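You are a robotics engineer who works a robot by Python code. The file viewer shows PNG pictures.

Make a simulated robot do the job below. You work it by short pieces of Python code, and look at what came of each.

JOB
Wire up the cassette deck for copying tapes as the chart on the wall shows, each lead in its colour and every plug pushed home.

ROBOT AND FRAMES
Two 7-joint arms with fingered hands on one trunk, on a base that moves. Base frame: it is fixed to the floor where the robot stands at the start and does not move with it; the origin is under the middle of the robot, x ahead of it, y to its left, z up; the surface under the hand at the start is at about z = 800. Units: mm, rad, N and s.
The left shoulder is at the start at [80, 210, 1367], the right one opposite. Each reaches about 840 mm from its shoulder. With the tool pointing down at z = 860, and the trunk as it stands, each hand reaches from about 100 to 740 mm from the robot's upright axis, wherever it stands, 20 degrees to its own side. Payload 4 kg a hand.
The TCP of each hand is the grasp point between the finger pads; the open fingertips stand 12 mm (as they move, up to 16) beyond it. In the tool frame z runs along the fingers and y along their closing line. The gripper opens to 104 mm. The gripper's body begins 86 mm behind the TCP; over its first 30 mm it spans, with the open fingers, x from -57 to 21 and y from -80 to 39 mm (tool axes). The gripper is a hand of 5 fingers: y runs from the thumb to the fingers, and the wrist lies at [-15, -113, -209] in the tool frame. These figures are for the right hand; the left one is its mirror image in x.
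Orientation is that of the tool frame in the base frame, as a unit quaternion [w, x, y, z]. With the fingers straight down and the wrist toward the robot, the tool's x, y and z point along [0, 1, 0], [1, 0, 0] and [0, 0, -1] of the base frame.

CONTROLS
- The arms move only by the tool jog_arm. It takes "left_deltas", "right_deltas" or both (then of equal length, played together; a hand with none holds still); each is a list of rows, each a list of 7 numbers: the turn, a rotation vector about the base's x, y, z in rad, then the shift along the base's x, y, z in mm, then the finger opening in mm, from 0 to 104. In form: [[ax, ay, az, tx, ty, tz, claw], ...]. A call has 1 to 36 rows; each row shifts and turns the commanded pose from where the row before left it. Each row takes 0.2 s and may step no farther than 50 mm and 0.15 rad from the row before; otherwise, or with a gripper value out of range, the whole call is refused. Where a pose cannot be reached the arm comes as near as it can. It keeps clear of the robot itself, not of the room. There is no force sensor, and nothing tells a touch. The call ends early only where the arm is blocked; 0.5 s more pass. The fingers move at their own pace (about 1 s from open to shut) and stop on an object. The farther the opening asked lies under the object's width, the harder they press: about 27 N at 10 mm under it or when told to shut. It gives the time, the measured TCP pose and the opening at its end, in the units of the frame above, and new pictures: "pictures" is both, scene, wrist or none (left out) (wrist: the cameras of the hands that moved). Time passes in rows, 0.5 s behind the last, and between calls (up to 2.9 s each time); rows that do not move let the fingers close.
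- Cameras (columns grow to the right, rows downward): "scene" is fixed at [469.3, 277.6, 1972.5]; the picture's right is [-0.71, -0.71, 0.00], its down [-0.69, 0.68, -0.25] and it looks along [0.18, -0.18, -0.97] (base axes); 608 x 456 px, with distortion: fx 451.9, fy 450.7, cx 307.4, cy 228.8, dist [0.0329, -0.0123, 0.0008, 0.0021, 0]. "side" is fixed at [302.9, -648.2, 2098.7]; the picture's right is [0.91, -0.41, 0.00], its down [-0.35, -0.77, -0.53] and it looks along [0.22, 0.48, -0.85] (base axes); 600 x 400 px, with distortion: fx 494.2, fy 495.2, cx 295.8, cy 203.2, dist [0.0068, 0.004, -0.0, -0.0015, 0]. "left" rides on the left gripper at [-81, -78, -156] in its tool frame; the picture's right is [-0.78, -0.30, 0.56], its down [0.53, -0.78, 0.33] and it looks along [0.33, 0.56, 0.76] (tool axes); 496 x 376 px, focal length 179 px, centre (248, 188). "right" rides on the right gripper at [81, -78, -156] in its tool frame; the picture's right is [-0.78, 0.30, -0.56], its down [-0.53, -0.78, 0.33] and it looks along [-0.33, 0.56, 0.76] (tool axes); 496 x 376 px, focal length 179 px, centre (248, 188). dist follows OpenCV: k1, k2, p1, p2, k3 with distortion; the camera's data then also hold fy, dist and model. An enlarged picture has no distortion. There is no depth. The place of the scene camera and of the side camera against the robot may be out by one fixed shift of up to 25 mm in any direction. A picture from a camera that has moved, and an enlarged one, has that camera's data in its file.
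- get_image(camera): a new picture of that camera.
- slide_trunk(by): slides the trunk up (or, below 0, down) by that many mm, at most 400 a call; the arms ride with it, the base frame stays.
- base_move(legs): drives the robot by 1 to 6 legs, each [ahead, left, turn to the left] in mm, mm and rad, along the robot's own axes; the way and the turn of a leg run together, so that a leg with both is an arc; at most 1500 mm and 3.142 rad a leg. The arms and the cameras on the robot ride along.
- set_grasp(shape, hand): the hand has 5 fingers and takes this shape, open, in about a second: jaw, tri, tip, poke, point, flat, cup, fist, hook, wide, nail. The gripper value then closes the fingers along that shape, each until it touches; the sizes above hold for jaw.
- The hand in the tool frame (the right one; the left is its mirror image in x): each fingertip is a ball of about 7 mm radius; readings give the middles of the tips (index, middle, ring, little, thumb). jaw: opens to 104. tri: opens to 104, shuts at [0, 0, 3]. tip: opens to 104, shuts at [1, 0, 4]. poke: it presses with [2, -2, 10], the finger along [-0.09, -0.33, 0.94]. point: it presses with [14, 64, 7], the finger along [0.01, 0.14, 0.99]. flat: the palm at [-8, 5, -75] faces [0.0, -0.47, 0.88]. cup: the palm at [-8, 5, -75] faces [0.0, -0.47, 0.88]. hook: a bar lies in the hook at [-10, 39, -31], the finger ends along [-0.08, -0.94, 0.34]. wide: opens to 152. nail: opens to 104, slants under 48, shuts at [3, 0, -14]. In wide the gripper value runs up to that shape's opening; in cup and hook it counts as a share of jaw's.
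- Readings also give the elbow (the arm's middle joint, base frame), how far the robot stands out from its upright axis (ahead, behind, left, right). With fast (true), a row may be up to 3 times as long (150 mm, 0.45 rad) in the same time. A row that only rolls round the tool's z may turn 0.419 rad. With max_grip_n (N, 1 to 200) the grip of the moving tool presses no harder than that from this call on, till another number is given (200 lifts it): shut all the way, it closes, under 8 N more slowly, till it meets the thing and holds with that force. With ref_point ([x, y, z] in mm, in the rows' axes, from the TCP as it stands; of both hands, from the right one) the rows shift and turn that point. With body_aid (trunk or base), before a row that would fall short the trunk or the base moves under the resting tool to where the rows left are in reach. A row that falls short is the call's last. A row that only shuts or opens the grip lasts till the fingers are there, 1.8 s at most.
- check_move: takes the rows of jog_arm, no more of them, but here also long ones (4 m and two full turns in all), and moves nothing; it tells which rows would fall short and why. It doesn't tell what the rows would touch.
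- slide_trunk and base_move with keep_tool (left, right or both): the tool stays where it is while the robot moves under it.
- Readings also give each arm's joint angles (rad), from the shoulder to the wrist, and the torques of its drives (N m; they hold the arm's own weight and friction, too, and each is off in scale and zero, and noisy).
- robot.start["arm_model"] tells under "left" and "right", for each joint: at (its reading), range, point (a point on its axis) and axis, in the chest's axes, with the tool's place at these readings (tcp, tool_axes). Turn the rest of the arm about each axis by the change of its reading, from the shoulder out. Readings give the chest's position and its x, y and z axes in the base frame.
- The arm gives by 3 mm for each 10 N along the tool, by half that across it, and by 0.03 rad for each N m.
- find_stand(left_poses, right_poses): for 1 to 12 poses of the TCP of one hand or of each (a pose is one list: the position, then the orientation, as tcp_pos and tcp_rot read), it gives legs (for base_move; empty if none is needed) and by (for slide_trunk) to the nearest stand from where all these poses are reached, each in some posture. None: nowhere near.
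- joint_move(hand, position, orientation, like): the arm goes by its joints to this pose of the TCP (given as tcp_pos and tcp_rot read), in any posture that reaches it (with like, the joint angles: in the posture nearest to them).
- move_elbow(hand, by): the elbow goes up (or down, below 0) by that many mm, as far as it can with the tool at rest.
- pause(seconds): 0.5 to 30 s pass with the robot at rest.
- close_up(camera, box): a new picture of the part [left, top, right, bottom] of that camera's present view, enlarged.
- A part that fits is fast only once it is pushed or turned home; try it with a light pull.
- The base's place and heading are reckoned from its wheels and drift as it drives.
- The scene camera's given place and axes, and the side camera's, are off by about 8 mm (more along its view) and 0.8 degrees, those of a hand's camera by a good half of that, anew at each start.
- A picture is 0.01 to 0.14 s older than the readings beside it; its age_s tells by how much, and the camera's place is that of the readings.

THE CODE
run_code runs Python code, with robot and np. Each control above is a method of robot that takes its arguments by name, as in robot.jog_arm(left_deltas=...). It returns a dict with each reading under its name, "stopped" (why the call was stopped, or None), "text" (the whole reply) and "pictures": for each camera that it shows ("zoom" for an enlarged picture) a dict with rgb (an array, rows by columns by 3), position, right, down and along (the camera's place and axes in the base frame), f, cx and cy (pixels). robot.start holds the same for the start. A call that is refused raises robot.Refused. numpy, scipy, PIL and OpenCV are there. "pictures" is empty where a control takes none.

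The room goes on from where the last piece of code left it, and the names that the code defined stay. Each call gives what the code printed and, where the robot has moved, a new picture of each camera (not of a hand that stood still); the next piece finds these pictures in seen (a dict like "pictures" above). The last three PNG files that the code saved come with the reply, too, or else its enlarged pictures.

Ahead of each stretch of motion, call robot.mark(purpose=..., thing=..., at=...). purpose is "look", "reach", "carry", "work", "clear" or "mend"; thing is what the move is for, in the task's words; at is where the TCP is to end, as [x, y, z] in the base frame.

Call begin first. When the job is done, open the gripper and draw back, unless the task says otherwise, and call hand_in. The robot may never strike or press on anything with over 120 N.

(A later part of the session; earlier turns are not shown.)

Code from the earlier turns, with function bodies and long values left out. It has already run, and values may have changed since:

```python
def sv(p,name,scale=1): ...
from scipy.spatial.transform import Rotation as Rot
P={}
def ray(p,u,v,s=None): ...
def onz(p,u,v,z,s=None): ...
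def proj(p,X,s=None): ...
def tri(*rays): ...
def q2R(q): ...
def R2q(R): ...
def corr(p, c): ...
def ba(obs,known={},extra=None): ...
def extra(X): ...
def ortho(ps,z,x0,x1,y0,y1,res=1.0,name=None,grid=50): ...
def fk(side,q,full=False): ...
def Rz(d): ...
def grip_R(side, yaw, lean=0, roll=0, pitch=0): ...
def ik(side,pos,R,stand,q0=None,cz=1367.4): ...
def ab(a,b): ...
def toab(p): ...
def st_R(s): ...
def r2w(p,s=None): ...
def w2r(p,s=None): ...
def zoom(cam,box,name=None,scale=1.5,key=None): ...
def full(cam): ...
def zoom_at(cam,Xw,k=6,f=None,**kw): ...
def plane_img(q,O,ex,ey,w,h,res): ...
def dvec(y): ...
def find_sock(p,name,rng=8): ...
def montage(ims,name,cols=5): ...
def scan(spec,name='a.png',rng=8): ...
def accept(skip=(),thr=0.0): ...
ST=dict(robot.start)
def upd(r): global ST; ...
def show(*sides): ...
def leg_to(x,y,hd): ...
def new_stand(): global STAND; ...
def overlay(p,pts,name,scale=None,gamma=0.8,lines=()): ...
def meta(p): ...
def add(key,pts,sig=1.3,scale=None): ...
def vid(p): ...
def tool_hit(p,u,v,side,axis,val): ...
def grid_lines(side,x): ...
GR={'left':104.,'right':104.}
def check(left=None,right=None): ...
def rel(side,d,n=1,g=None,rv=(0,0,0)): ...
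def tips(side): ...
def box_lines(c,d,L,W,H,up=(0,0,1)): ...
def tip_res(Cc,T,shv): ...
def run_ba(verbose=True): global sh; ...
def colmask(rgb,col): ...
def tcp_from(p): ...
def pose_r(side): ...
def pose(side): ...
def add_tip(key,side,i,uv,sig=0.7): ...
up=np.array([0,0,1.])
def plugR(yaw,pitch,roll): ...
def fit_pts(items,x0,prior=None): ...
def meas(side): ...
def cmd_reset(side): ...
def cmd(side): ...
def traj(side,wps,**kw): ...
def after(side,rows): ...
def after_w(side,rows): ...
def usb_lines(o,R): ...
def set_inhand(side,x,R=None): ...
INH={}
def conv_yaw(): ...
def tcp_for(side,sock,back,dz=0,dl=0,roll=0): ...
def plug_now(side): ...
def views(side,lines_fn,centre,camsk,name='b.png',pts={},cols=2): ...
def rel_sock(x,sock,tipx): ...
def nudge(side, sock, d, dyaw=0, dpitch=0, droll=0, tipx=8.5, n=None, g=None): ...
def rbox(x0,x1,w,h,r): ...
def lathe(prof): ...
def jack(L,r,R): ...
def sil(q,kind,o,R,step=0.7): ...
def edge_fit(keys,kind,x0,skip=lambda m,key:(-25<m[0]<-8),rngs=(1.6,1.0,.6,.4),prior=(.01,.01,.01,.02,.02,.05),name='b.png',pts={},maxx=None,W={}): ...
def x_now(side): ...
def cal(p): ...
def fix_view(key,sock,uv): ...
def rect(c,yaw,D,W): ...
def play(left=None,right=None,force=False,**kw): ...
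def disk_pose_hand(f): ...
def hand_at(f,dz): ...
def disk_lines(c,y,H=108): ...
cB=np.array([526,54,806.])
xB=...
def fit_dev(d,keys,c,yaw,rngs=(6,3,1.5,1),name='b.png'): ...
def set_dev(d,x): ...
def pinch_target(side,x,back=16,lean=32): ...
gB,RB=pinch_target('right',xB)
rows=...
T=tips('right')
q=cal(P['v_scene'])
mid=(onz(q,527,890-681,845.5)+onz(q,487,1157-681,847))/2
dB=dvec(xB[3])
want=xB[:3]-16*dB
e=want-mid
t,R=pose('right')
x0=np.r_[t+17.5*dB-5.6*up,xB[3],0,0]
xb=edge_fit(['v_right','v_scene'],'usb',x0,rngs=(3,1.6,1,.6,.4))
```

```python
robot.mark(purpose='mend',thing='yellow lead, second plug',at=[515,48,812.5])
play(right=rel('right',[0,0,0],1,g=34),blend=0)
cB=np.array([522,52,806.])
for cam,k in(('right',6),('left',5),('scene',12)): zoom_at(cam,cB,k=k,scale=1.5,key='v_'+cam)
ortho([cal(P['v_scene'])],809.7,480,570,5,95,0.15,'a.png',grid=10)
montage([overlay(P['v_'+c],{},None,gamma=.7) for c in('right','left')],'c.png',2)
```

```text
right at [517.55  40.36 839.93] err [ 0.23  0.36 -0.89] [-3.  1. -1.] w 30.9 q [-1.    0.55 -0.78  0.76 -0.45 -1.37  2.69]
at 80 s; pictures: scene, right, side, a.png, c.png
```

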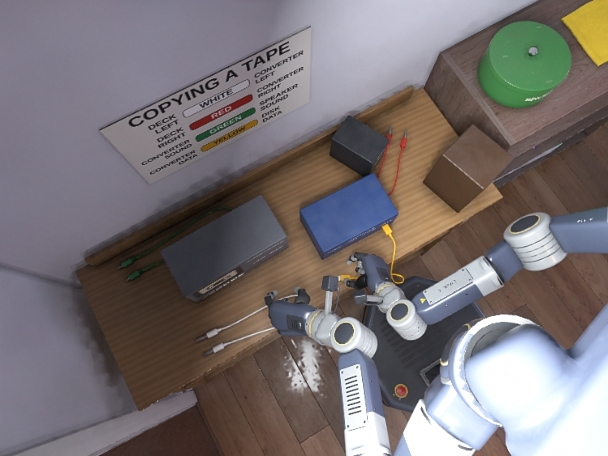

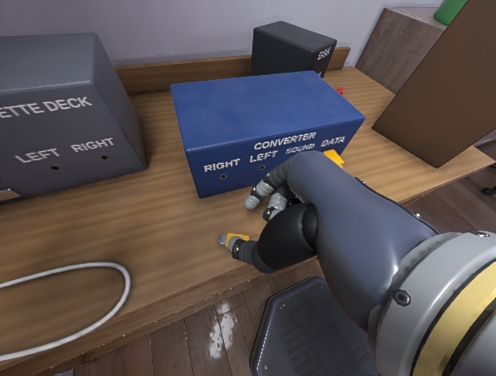

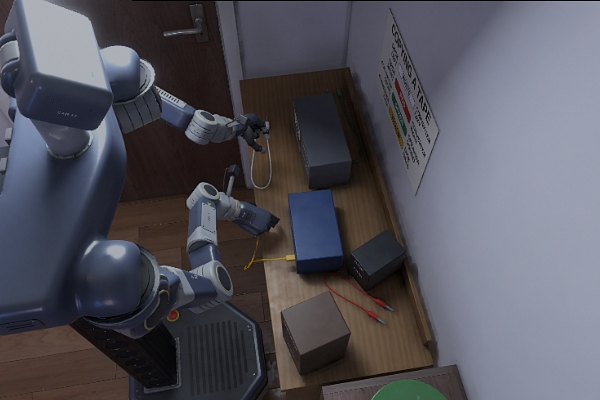

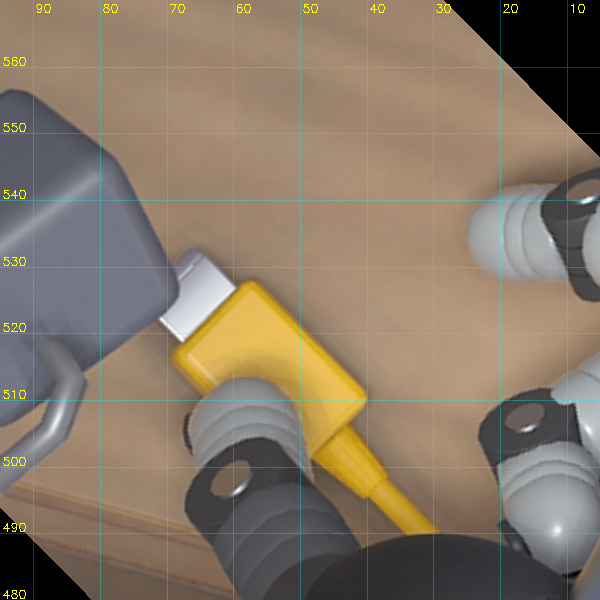

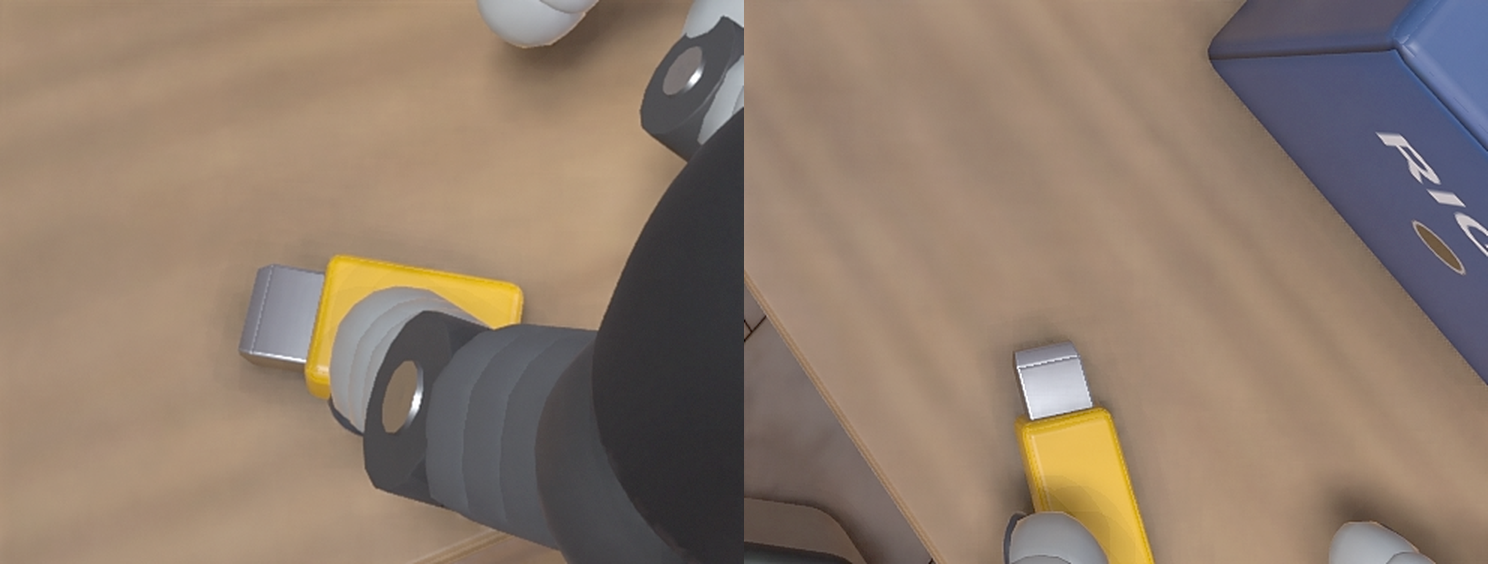

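```python
xB=edge_fit(['v_scene'],'usb',[521.7,62.5,805,45,0,0],skip=lambda m,k:(-25<m[0]<-6 and m[1]>0),prior=(.01,.01,1,.02,1,1),name=None); xB[2]=805
gB,RB=pinch_target('right',xB,back=15); dB=dvec(xB[3]); RB=Rot.from_rotvec(np.radians(1.5)*dB).as_matrix()@RB
bias=np.array([-0.6,-1.3,0])
play(right=traj('right',[(gB+bias+[0,0,828],RB,32),(gB+bias+[0,0,813.5],RB,32)],v=12),blend=0); print(ST['right_fingertips'])
T=tips('right')
for cam,k in(('right',6),('left',5),('scene',12)): zoom_at(cam,xB[:3]-12*dB,k=k,scale=1.5,key='v_'+cam)
montage([overlay(P['v_'+c],{'i':T[0],'t':T[4]},None,gamma=.7,lines=usb_lines(xB[:3],plugR(xB[3],0,0))) for c in('right','left','scene')],'a.png',2)
```

```text
v_scene 113 med|e| 0.05;
fit [522.86  63.12 805.01  44.74  -0.01   0.02]
right at [510.56  49.76 812.75] err [ 0.03  0.42 -0.75] [-0.  3.  0.] w 31.0 q [-0.96  0.49 -0.82  0.76 -0.48 -1.2   2.65]
[[0.1, 22.7, 3.8], [-7.5, -3.6, -47.1], [-24.8, -7.9, -55.8], [-37.0, -9.8, -60.6], [0.3, -24.2, 2.4]]
at 81 s; pictures: scene, right, side, a.png
```

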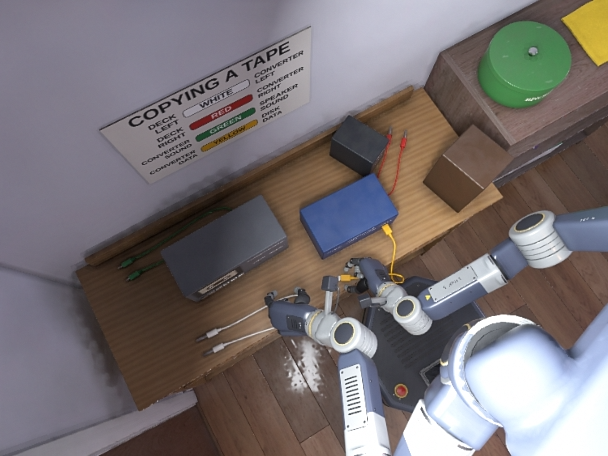

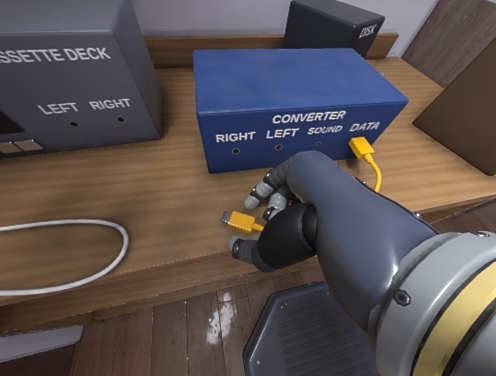

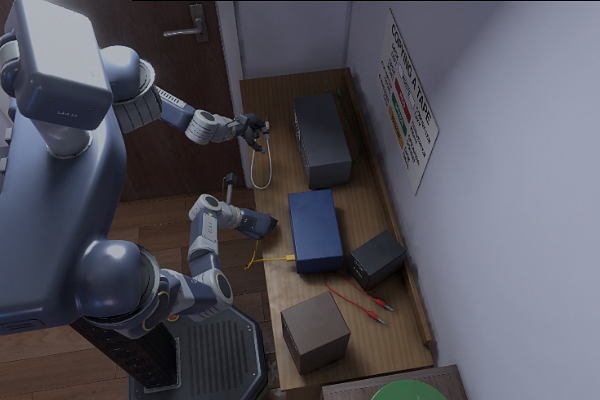

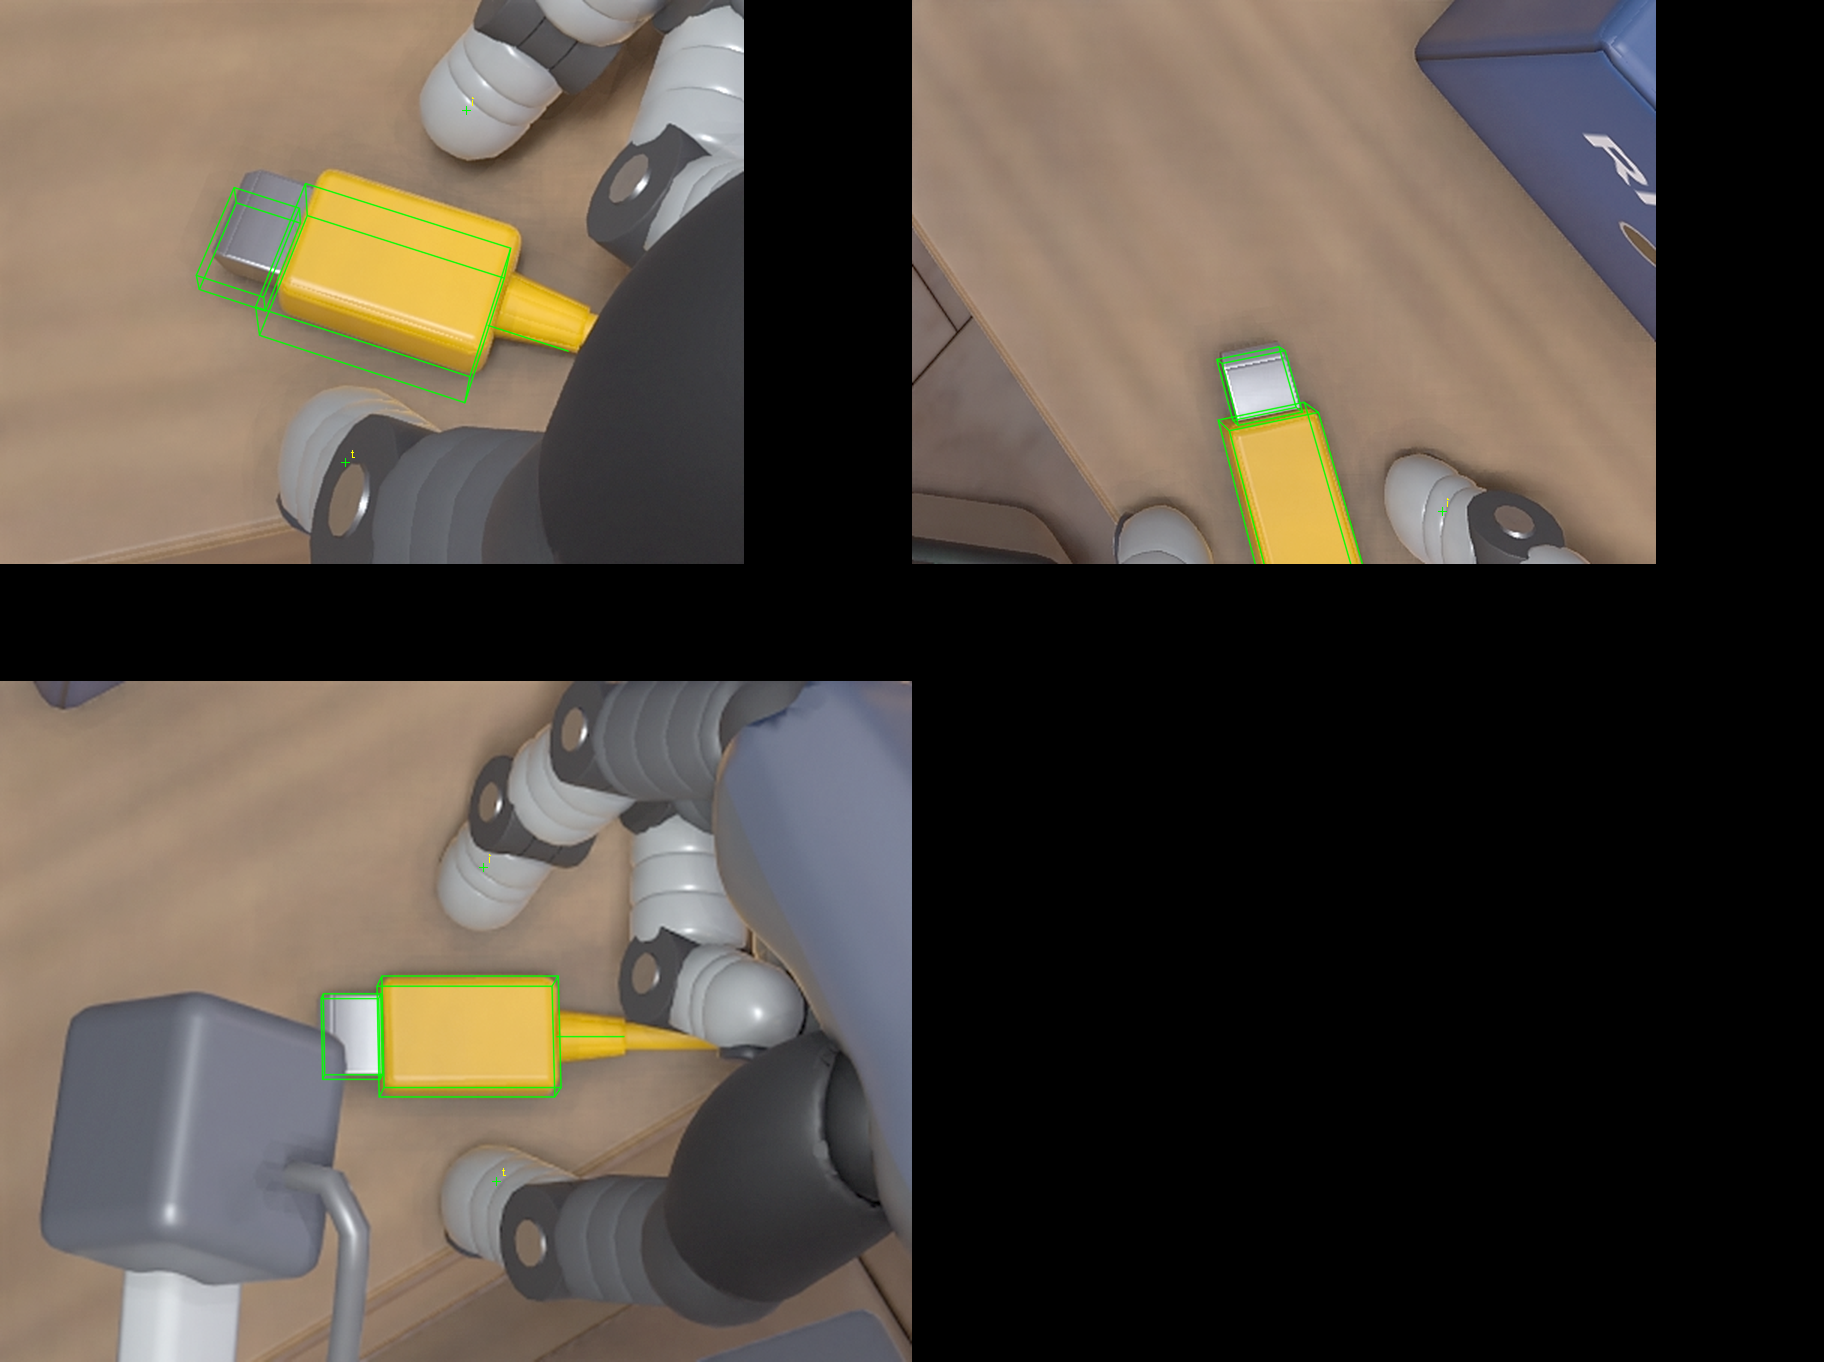

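```python
def fix_to_plug(key,kind,x,skip=lambda m,k:False,init=None):
    P[key].pop('fix',None)
    if init is not None:
        o,d=ray(cal(P[key]),*init[1]); e=x[:3]+plugR(*x[3:])@np.array(init[0],float)-o; P[key]['fix']=e-(e@d)*d
    y=edge_fit([key],kind,x,skip=skip,prior=(.02,.02,.02,.3,.3,.3),name=None,rngs=(1.5,1,.6,.4))
    P[key]['fix']=P[key].get('fix',0)+x[:3]-y[:3]; print(key,'fix',P[key]['fix'])
xB[4:]=0
fix_to_plug('v_right','usb',xB,init=([0,-6,2.25],(313,186)))
fix_to_plug('v_left','usb',xB,skip=lambda m,k:m[0]<-18)
for nm,o in{'index':[('v_right',473,106),('v_scene',481,886-681),('v_left',1428-912,500)],'thumb':[('v_right',345,452),('v_scene',492,1198-681),('v_left',1166-912,558)]}.items():
    c,e=tri(*[ray(cal(P[k]),u,v) for k,u,v in o]); print(nm,plugR(*xB[3:]).T@(c-xB[:3]),e)
```

```text
v_right 166 med|e| 0.04;
fit [522.43  63.22 806.07  44.71   0.34  -0.08]
v_right fix [-0.98  2.46 -2.13]
  v_left 127 med|e| 0.02;
fit [522.06  62.84 807.03  44.86  -0.01   0.2 ]
v_left fix [ 0.8   0.28 -2.03]
index [-14.62 -23.31   0.01] [0.615690967098018, 1.2072864467498667, 1.2065212063207809]
thumb [-14.56  23.73   1.75] [0.7588041363227028, 1.3383119110383503, 1.1358563411881384]
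at 81 s; pictures: none, as the robot has not moved
```

```python
play(right=rel('right',[0,0,0],1,g=0),blend=0); print(ST['right_fingertips'])
for cam,k in(('right',6),('left',5),('scene',12)): zoom_at(cam,xB[:3]-12*dB,k=k,scale=1.3,key='v_'+cam)
montage([overlay(P['v_'+c],{},None,gamma=.7) for c in('right','left','scene')],'a.png',3)
```

```text
right at [511.2   49.81 816.05] err [0.67 0.46 2.55] [ 4.  0. -1.] w 8.9 q [-0.96  0.49 -0.82  0.77 -0.49 -1.2   2.64]
[[1.5, 5.5, 2.1], [-8.3, -2.9, -51.8], [-25.5, -7.3, -61.1], [-36.3, -7.4, -65.7], [1.9, -10.9, 2.4]]
at 83 s; pictures: scene, right, side
```

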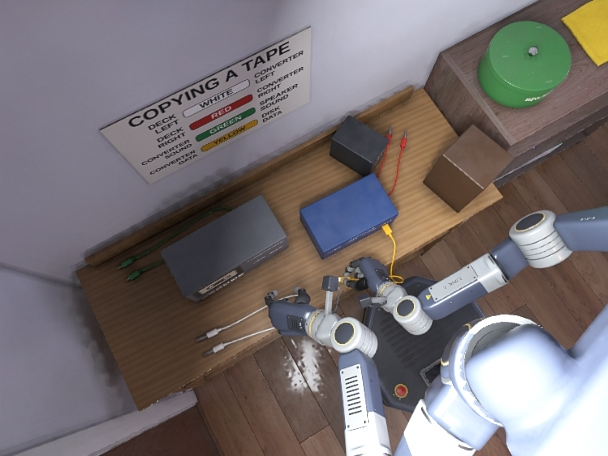

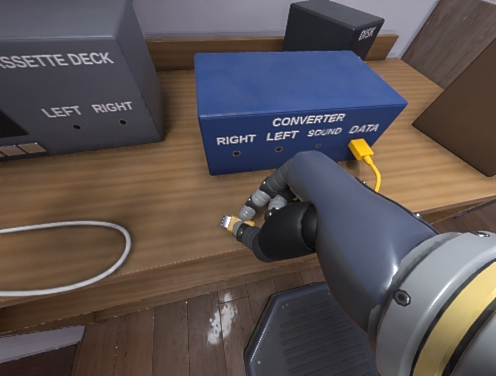

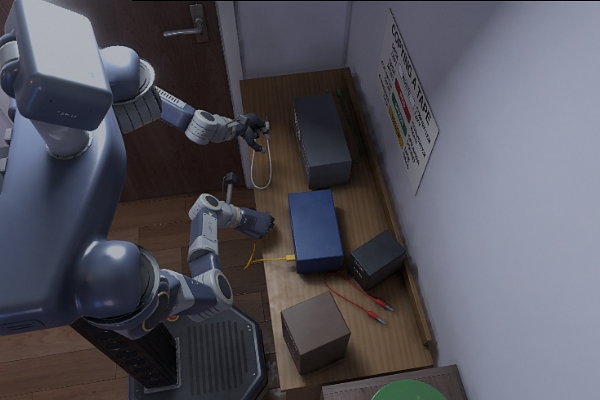

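```python
for cam,k in(('right',6),('left',5),('scene',12)): zoom_at(cam,xB[:3]-12*dB,k=k,scale=1.5,key='v_'+cam)
montage([overlay(P['v_'+c],{},None,gamma=.7) for c in('right','left','scene')],'d.png',2)
```

```text
at 83 s; pictures: d.png
```

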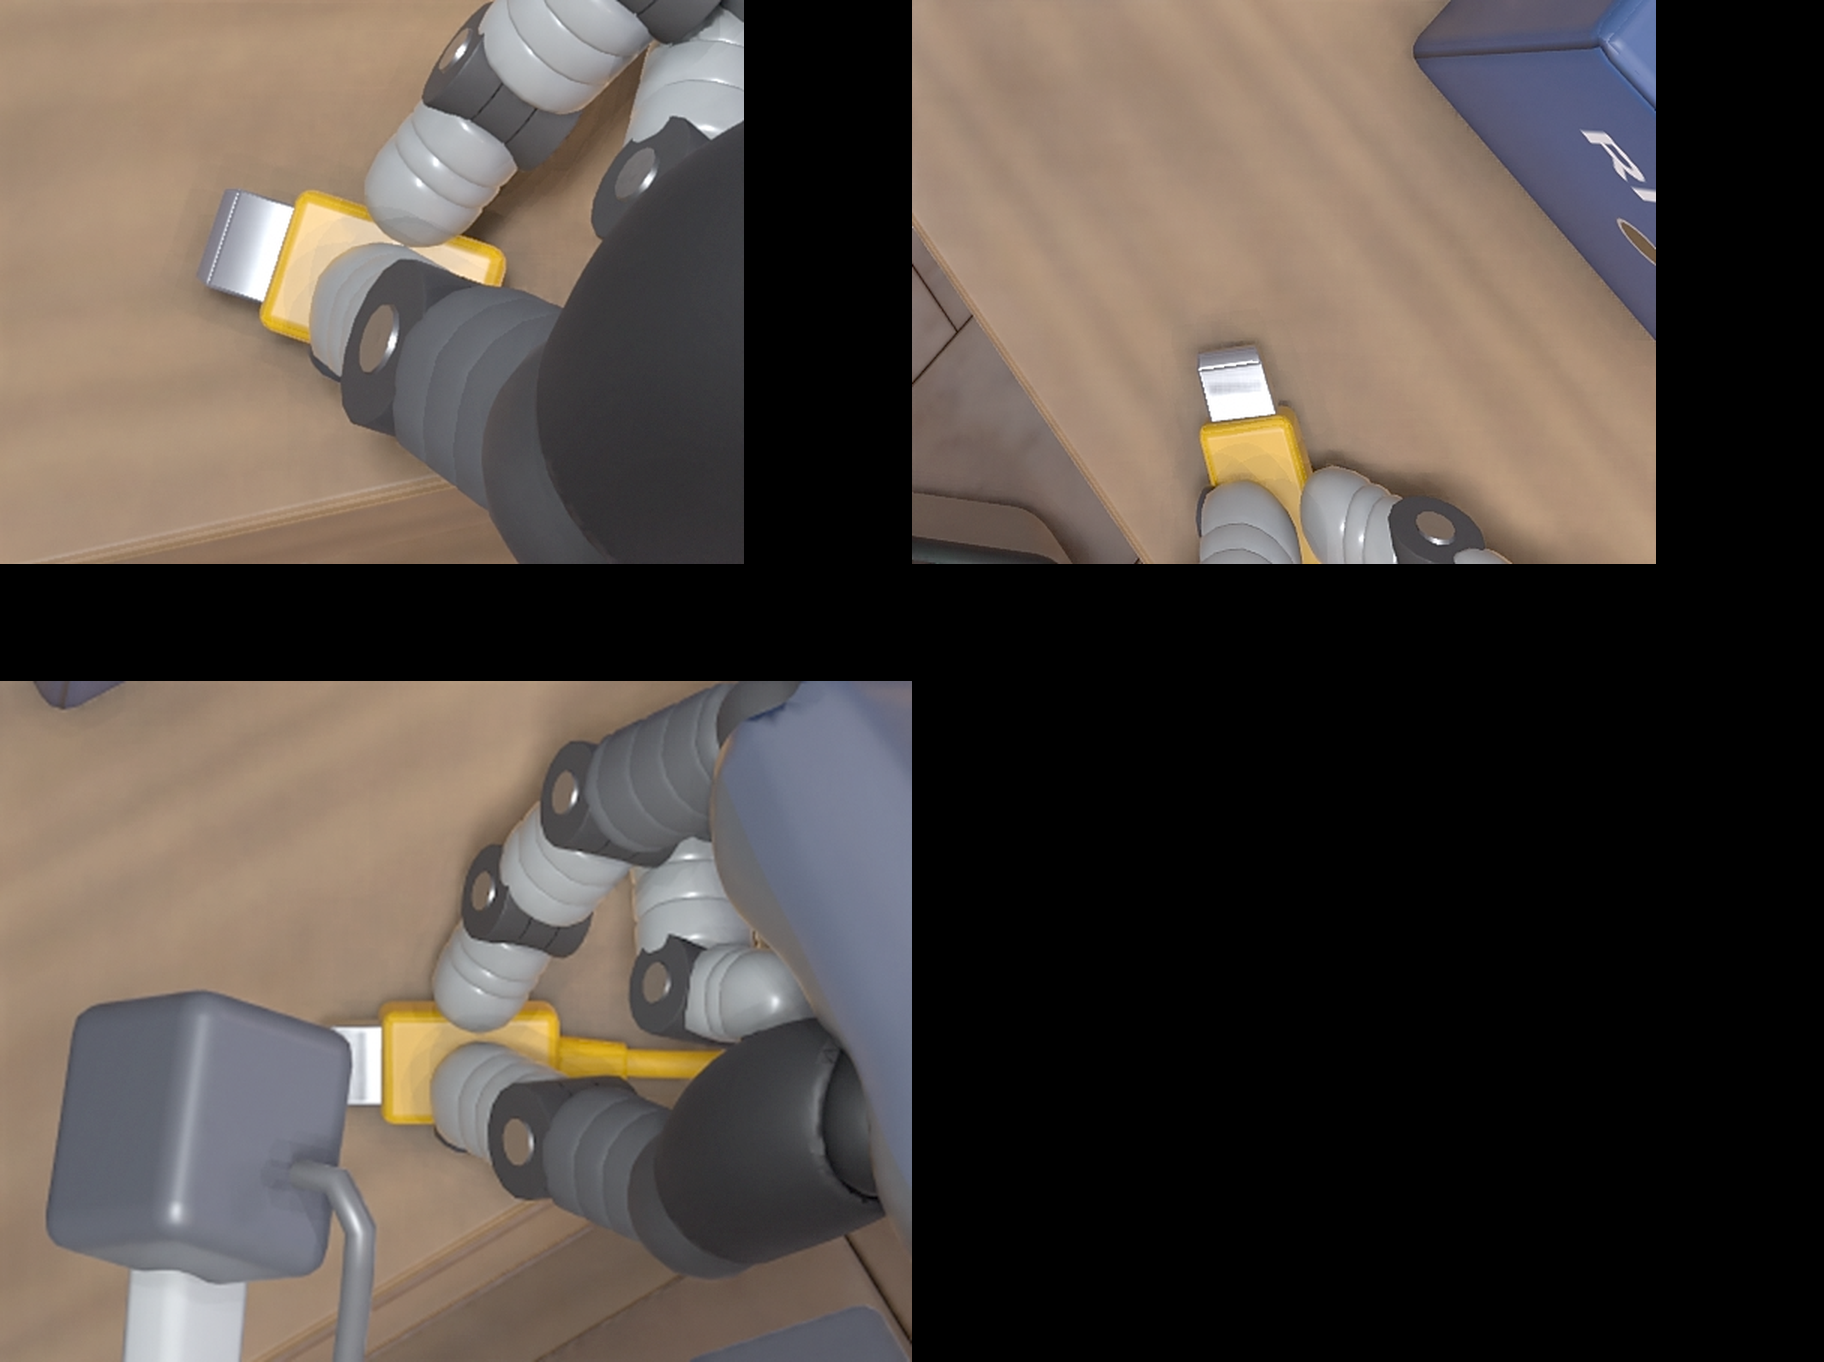

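```python
robot.mark(purpose='mend',thing='yellow lead, second plug',at=[510,49,812])
play(right=rel('right',6*up,1,g=12)+rel('right',30*up,2,g=34),blend=0)
r=upd(robot.set_grasp(shape='nail',hand='right')); print(r['right_fingertips'],r['right_gripper_width'])
play(right=rel('right',[0,0,0],1,g=28)); print(ST['right_fingertips'])
T=tips('right'); t=pose('right')[0]
for cam,k in(('right',4),('left',4),('scene',10)): zoom_at(cam,t-10*up,k=k,scale=1.5,key='v_'+cam)
montage([overlay(P['v_'+c],{'i':T[0],'t':T[4]},None,gamma=.7) for c in('right','left','scene')],'e.png',2)
```

```text
right at [510.35  49.91 848.61] err [-0.17  0.57 -0.89] [-0.  4. -1.] w 31.8 q [-0.9   0.46 -0.81  0.93 -0.5  -1.29  2.54]
[[-0.1, 55.0, 4.5], [-8.3, -4.1, -47.8], [-25.1, -7.9, -55.0], [-37.3, -7.5, -62.0], [-0.6, -59.3, 2.1]] 94.6
right at [510.42  49.99 848.96] err [-0.1   0.64 -0.54] [ 2.  3. -0.] w 27.9 q [-0.9   0.46 -0.81  0.93 -0.5  -1.29  2.54]
[[1.7, 21.3, -14.1], [-9.5, -4.2, -46.3], [-24.5, -7.0, -54.8], [-36.4, -8.1, -62.2], [1.2, -20.6, -14.9]]
at 87 s; pictures: scene, right, side, e.png
```

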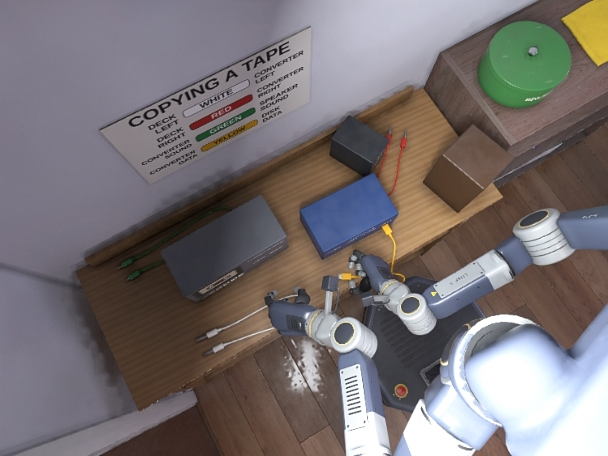

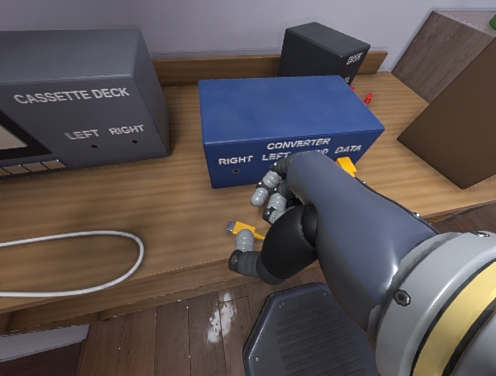

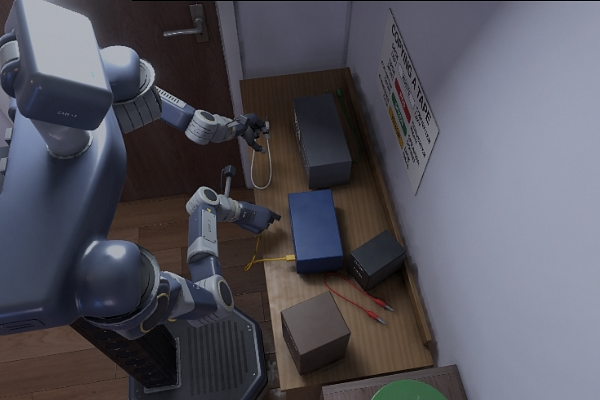

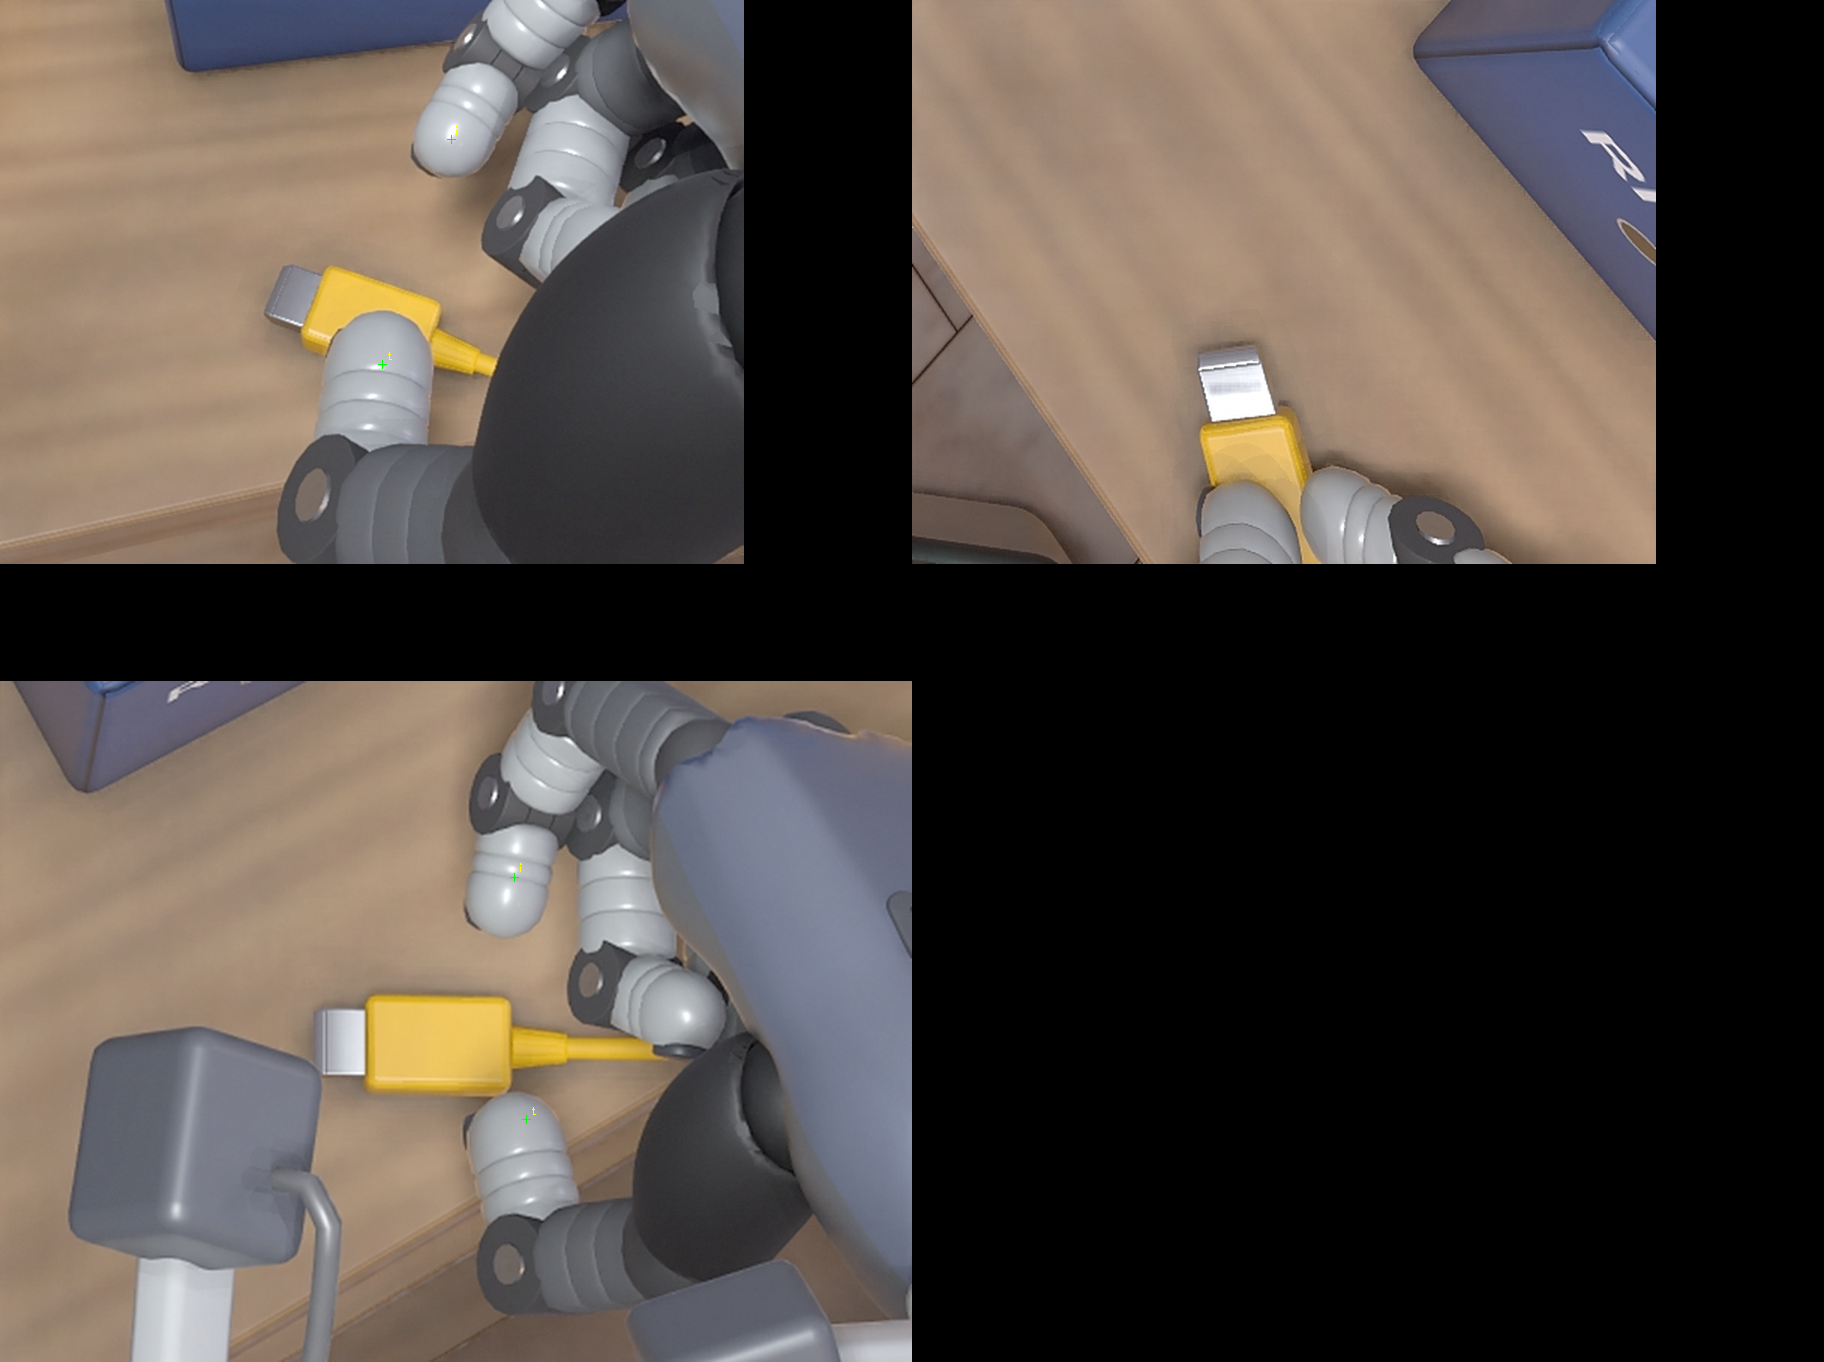

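```python
r=upd(robot.set_grasp(shape='tip',hand='right')); GR['right']=104
zoom_at('scene',[513,53,806],k=12,scale=1.5,key='v_scene')
xB=edge_fit(['v_scene'],'usb',xB+[-1,1,0,0,0,0],skip=lambda m,k:False,prior=(.01,.01,1,.02,1,1),name=None,rngs=(3,1.6,1,.5)); xB[2]=805; xB[4:]=0
gB,RB=pinch_target('right',xB,back=15.5); dB=dvec(xB[3]); RB=Rot.from_rotvec(np.radians(0.5)*dB).as_matrix()@RB
robot.mark(purpose='mend',thing='yellow lead, second plug',at=list(gB+[0,0,812]))
play(right=traj('right',[(gB+bias+[0,0,835],RB,28),(gB+bias+[0,0,822],RB,28),(gB+bias+[0,0,812.0],RB,28)],n=7),blend=0); print(ST['right_fingertips'])
for cam,k in(('right',6),('scene',12)): zoom_at(cam,xB[:3]-12*dB,k=k,scale=1.3,key='u_'+cam)
play(right=rel('right',[0,0,0],1,g=0),blend=0,max_grip_n=6); print(ST['right_fingertips'])
for cam,k in(('right',6),('scene',12)): zoom_at(cam,xB[:3]-12*dB,k=k,scale=1.3,key='v_'+cam)
montage([overlay(P[c],{},None,gamma=.7) for c in('u_right','u_scene','v_right','v_scene')],'f.png',2)
```

```text
v_scene 36 med|e| 0.13;
fit [518.68  61.68 805.    42.22  -0.01   0.  ]
right at [503.96  48.18 812.44] err [-1.46  0.09  0.44] [-2.  2.  5.] w 25.0 q [-1.01  0.51 -0.8   0.72 -0.48 -1.24  2.69]
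[[1.6, 16.5, 3.1], [-9.0, -2.8, -48.9], [-24.6, -6.9, -57.0], [-35.5, -7.8, -62.9], [1.4, -18.7, 1.8]]
right at [503.97  47.94 812.02] err [-1.46 -0.16  0.02] [-3.  3.  3.] w 11.7 q [-1.01  0.51 -0.8   0.72 -0.48 -1.24  2.69]
[[0.6, 12.5, 4.2], [-8.7, -3.9, -50.8], [-24.7, -6.5, -59.2], [-35.7, -6.7, -66.1], [-0.4, -15.1, 2.7]]
at 93 s; pictures: scene, right, side, f.png
```

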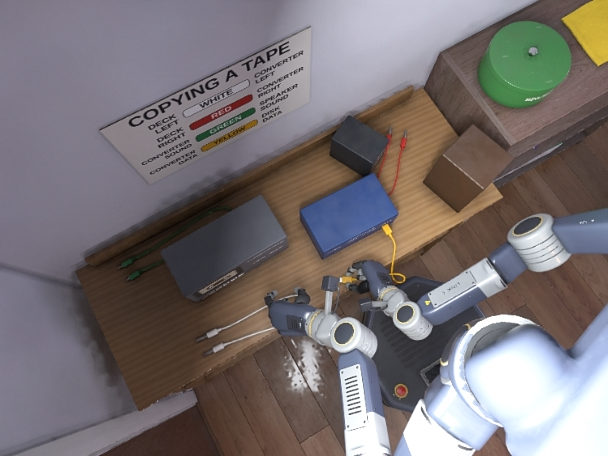

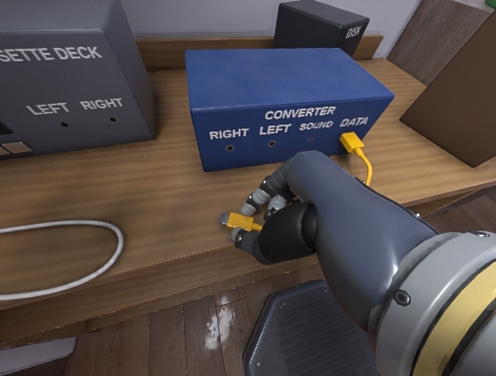

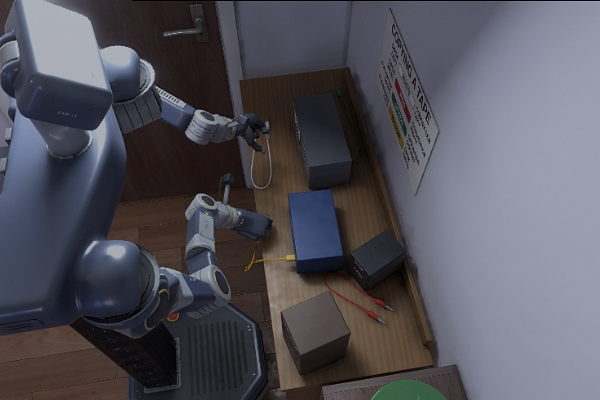

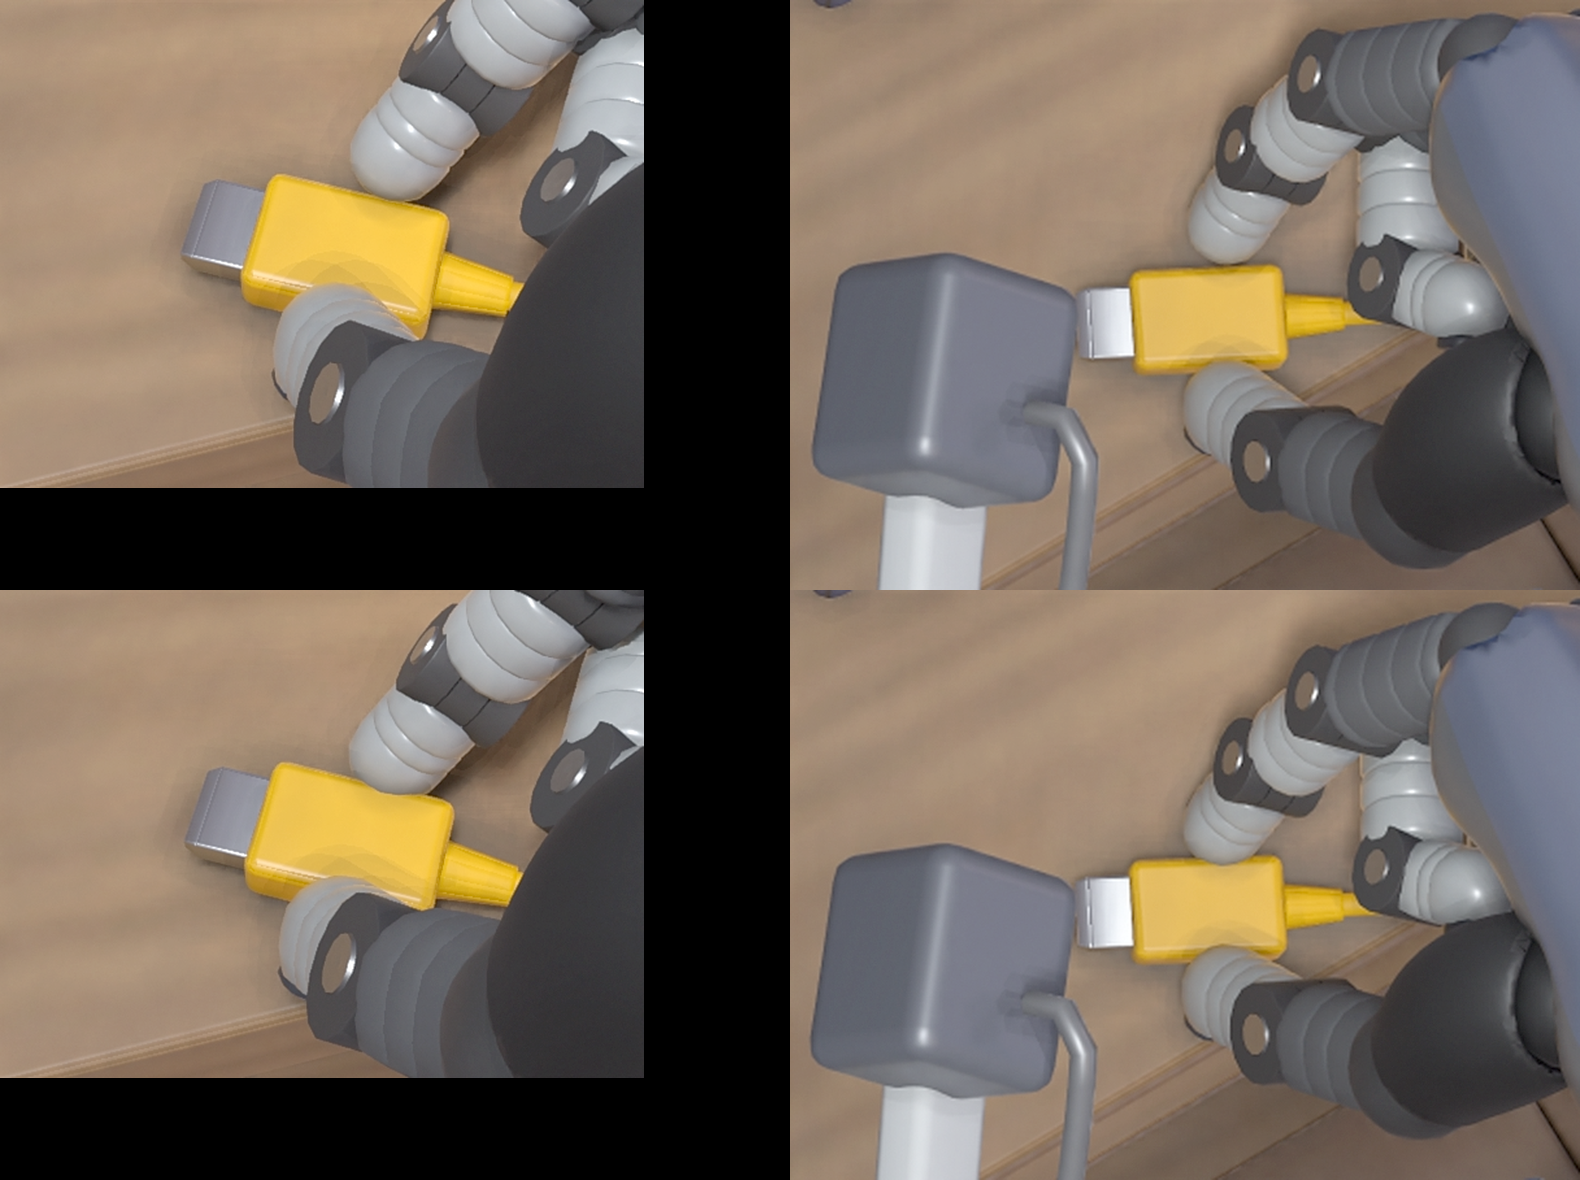

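```python
robot.mark(purpose='carry',thing='yellow lead to disk DATA',at=[635,-240,846])
play(right=rel('right',4*up,1)+rel('right',8*up,1)+rel('right',[3,-6,16],2)); print(ST['right_fingertips'])
t,R=pose('right')
for cam,k in(('right',6),('scene',12),('left',5)): zoom_at(cam,t+8*dB,k=k,scale=1.6,key='v_'+cam)
x0=np.r_[t+17.5*dB-5.6*up,xB[3],0,0]
montage([overlay(P['v_'+c],{},None,gamma=.7) for c in('right','scene')],'a.png',2)
```

```text
right at [506.82  40.88 839.9 ] err [-1.62 -1.21 -0.1 ] [-3.  2.  3.] w 12.2 q [-0.91  0.47 -0.85  0.89 -0.48 -1.32  2.61]
[[-0.6, 13.1, 3.8], [-7.6, -3.9, -53.4], [-25.2, -6.6, -61.4], [-36.2, -6.8, -67.0], [-0.4, -15.1, 2.7]]
at 94 s; pictures: scene, right, side, a.png
```

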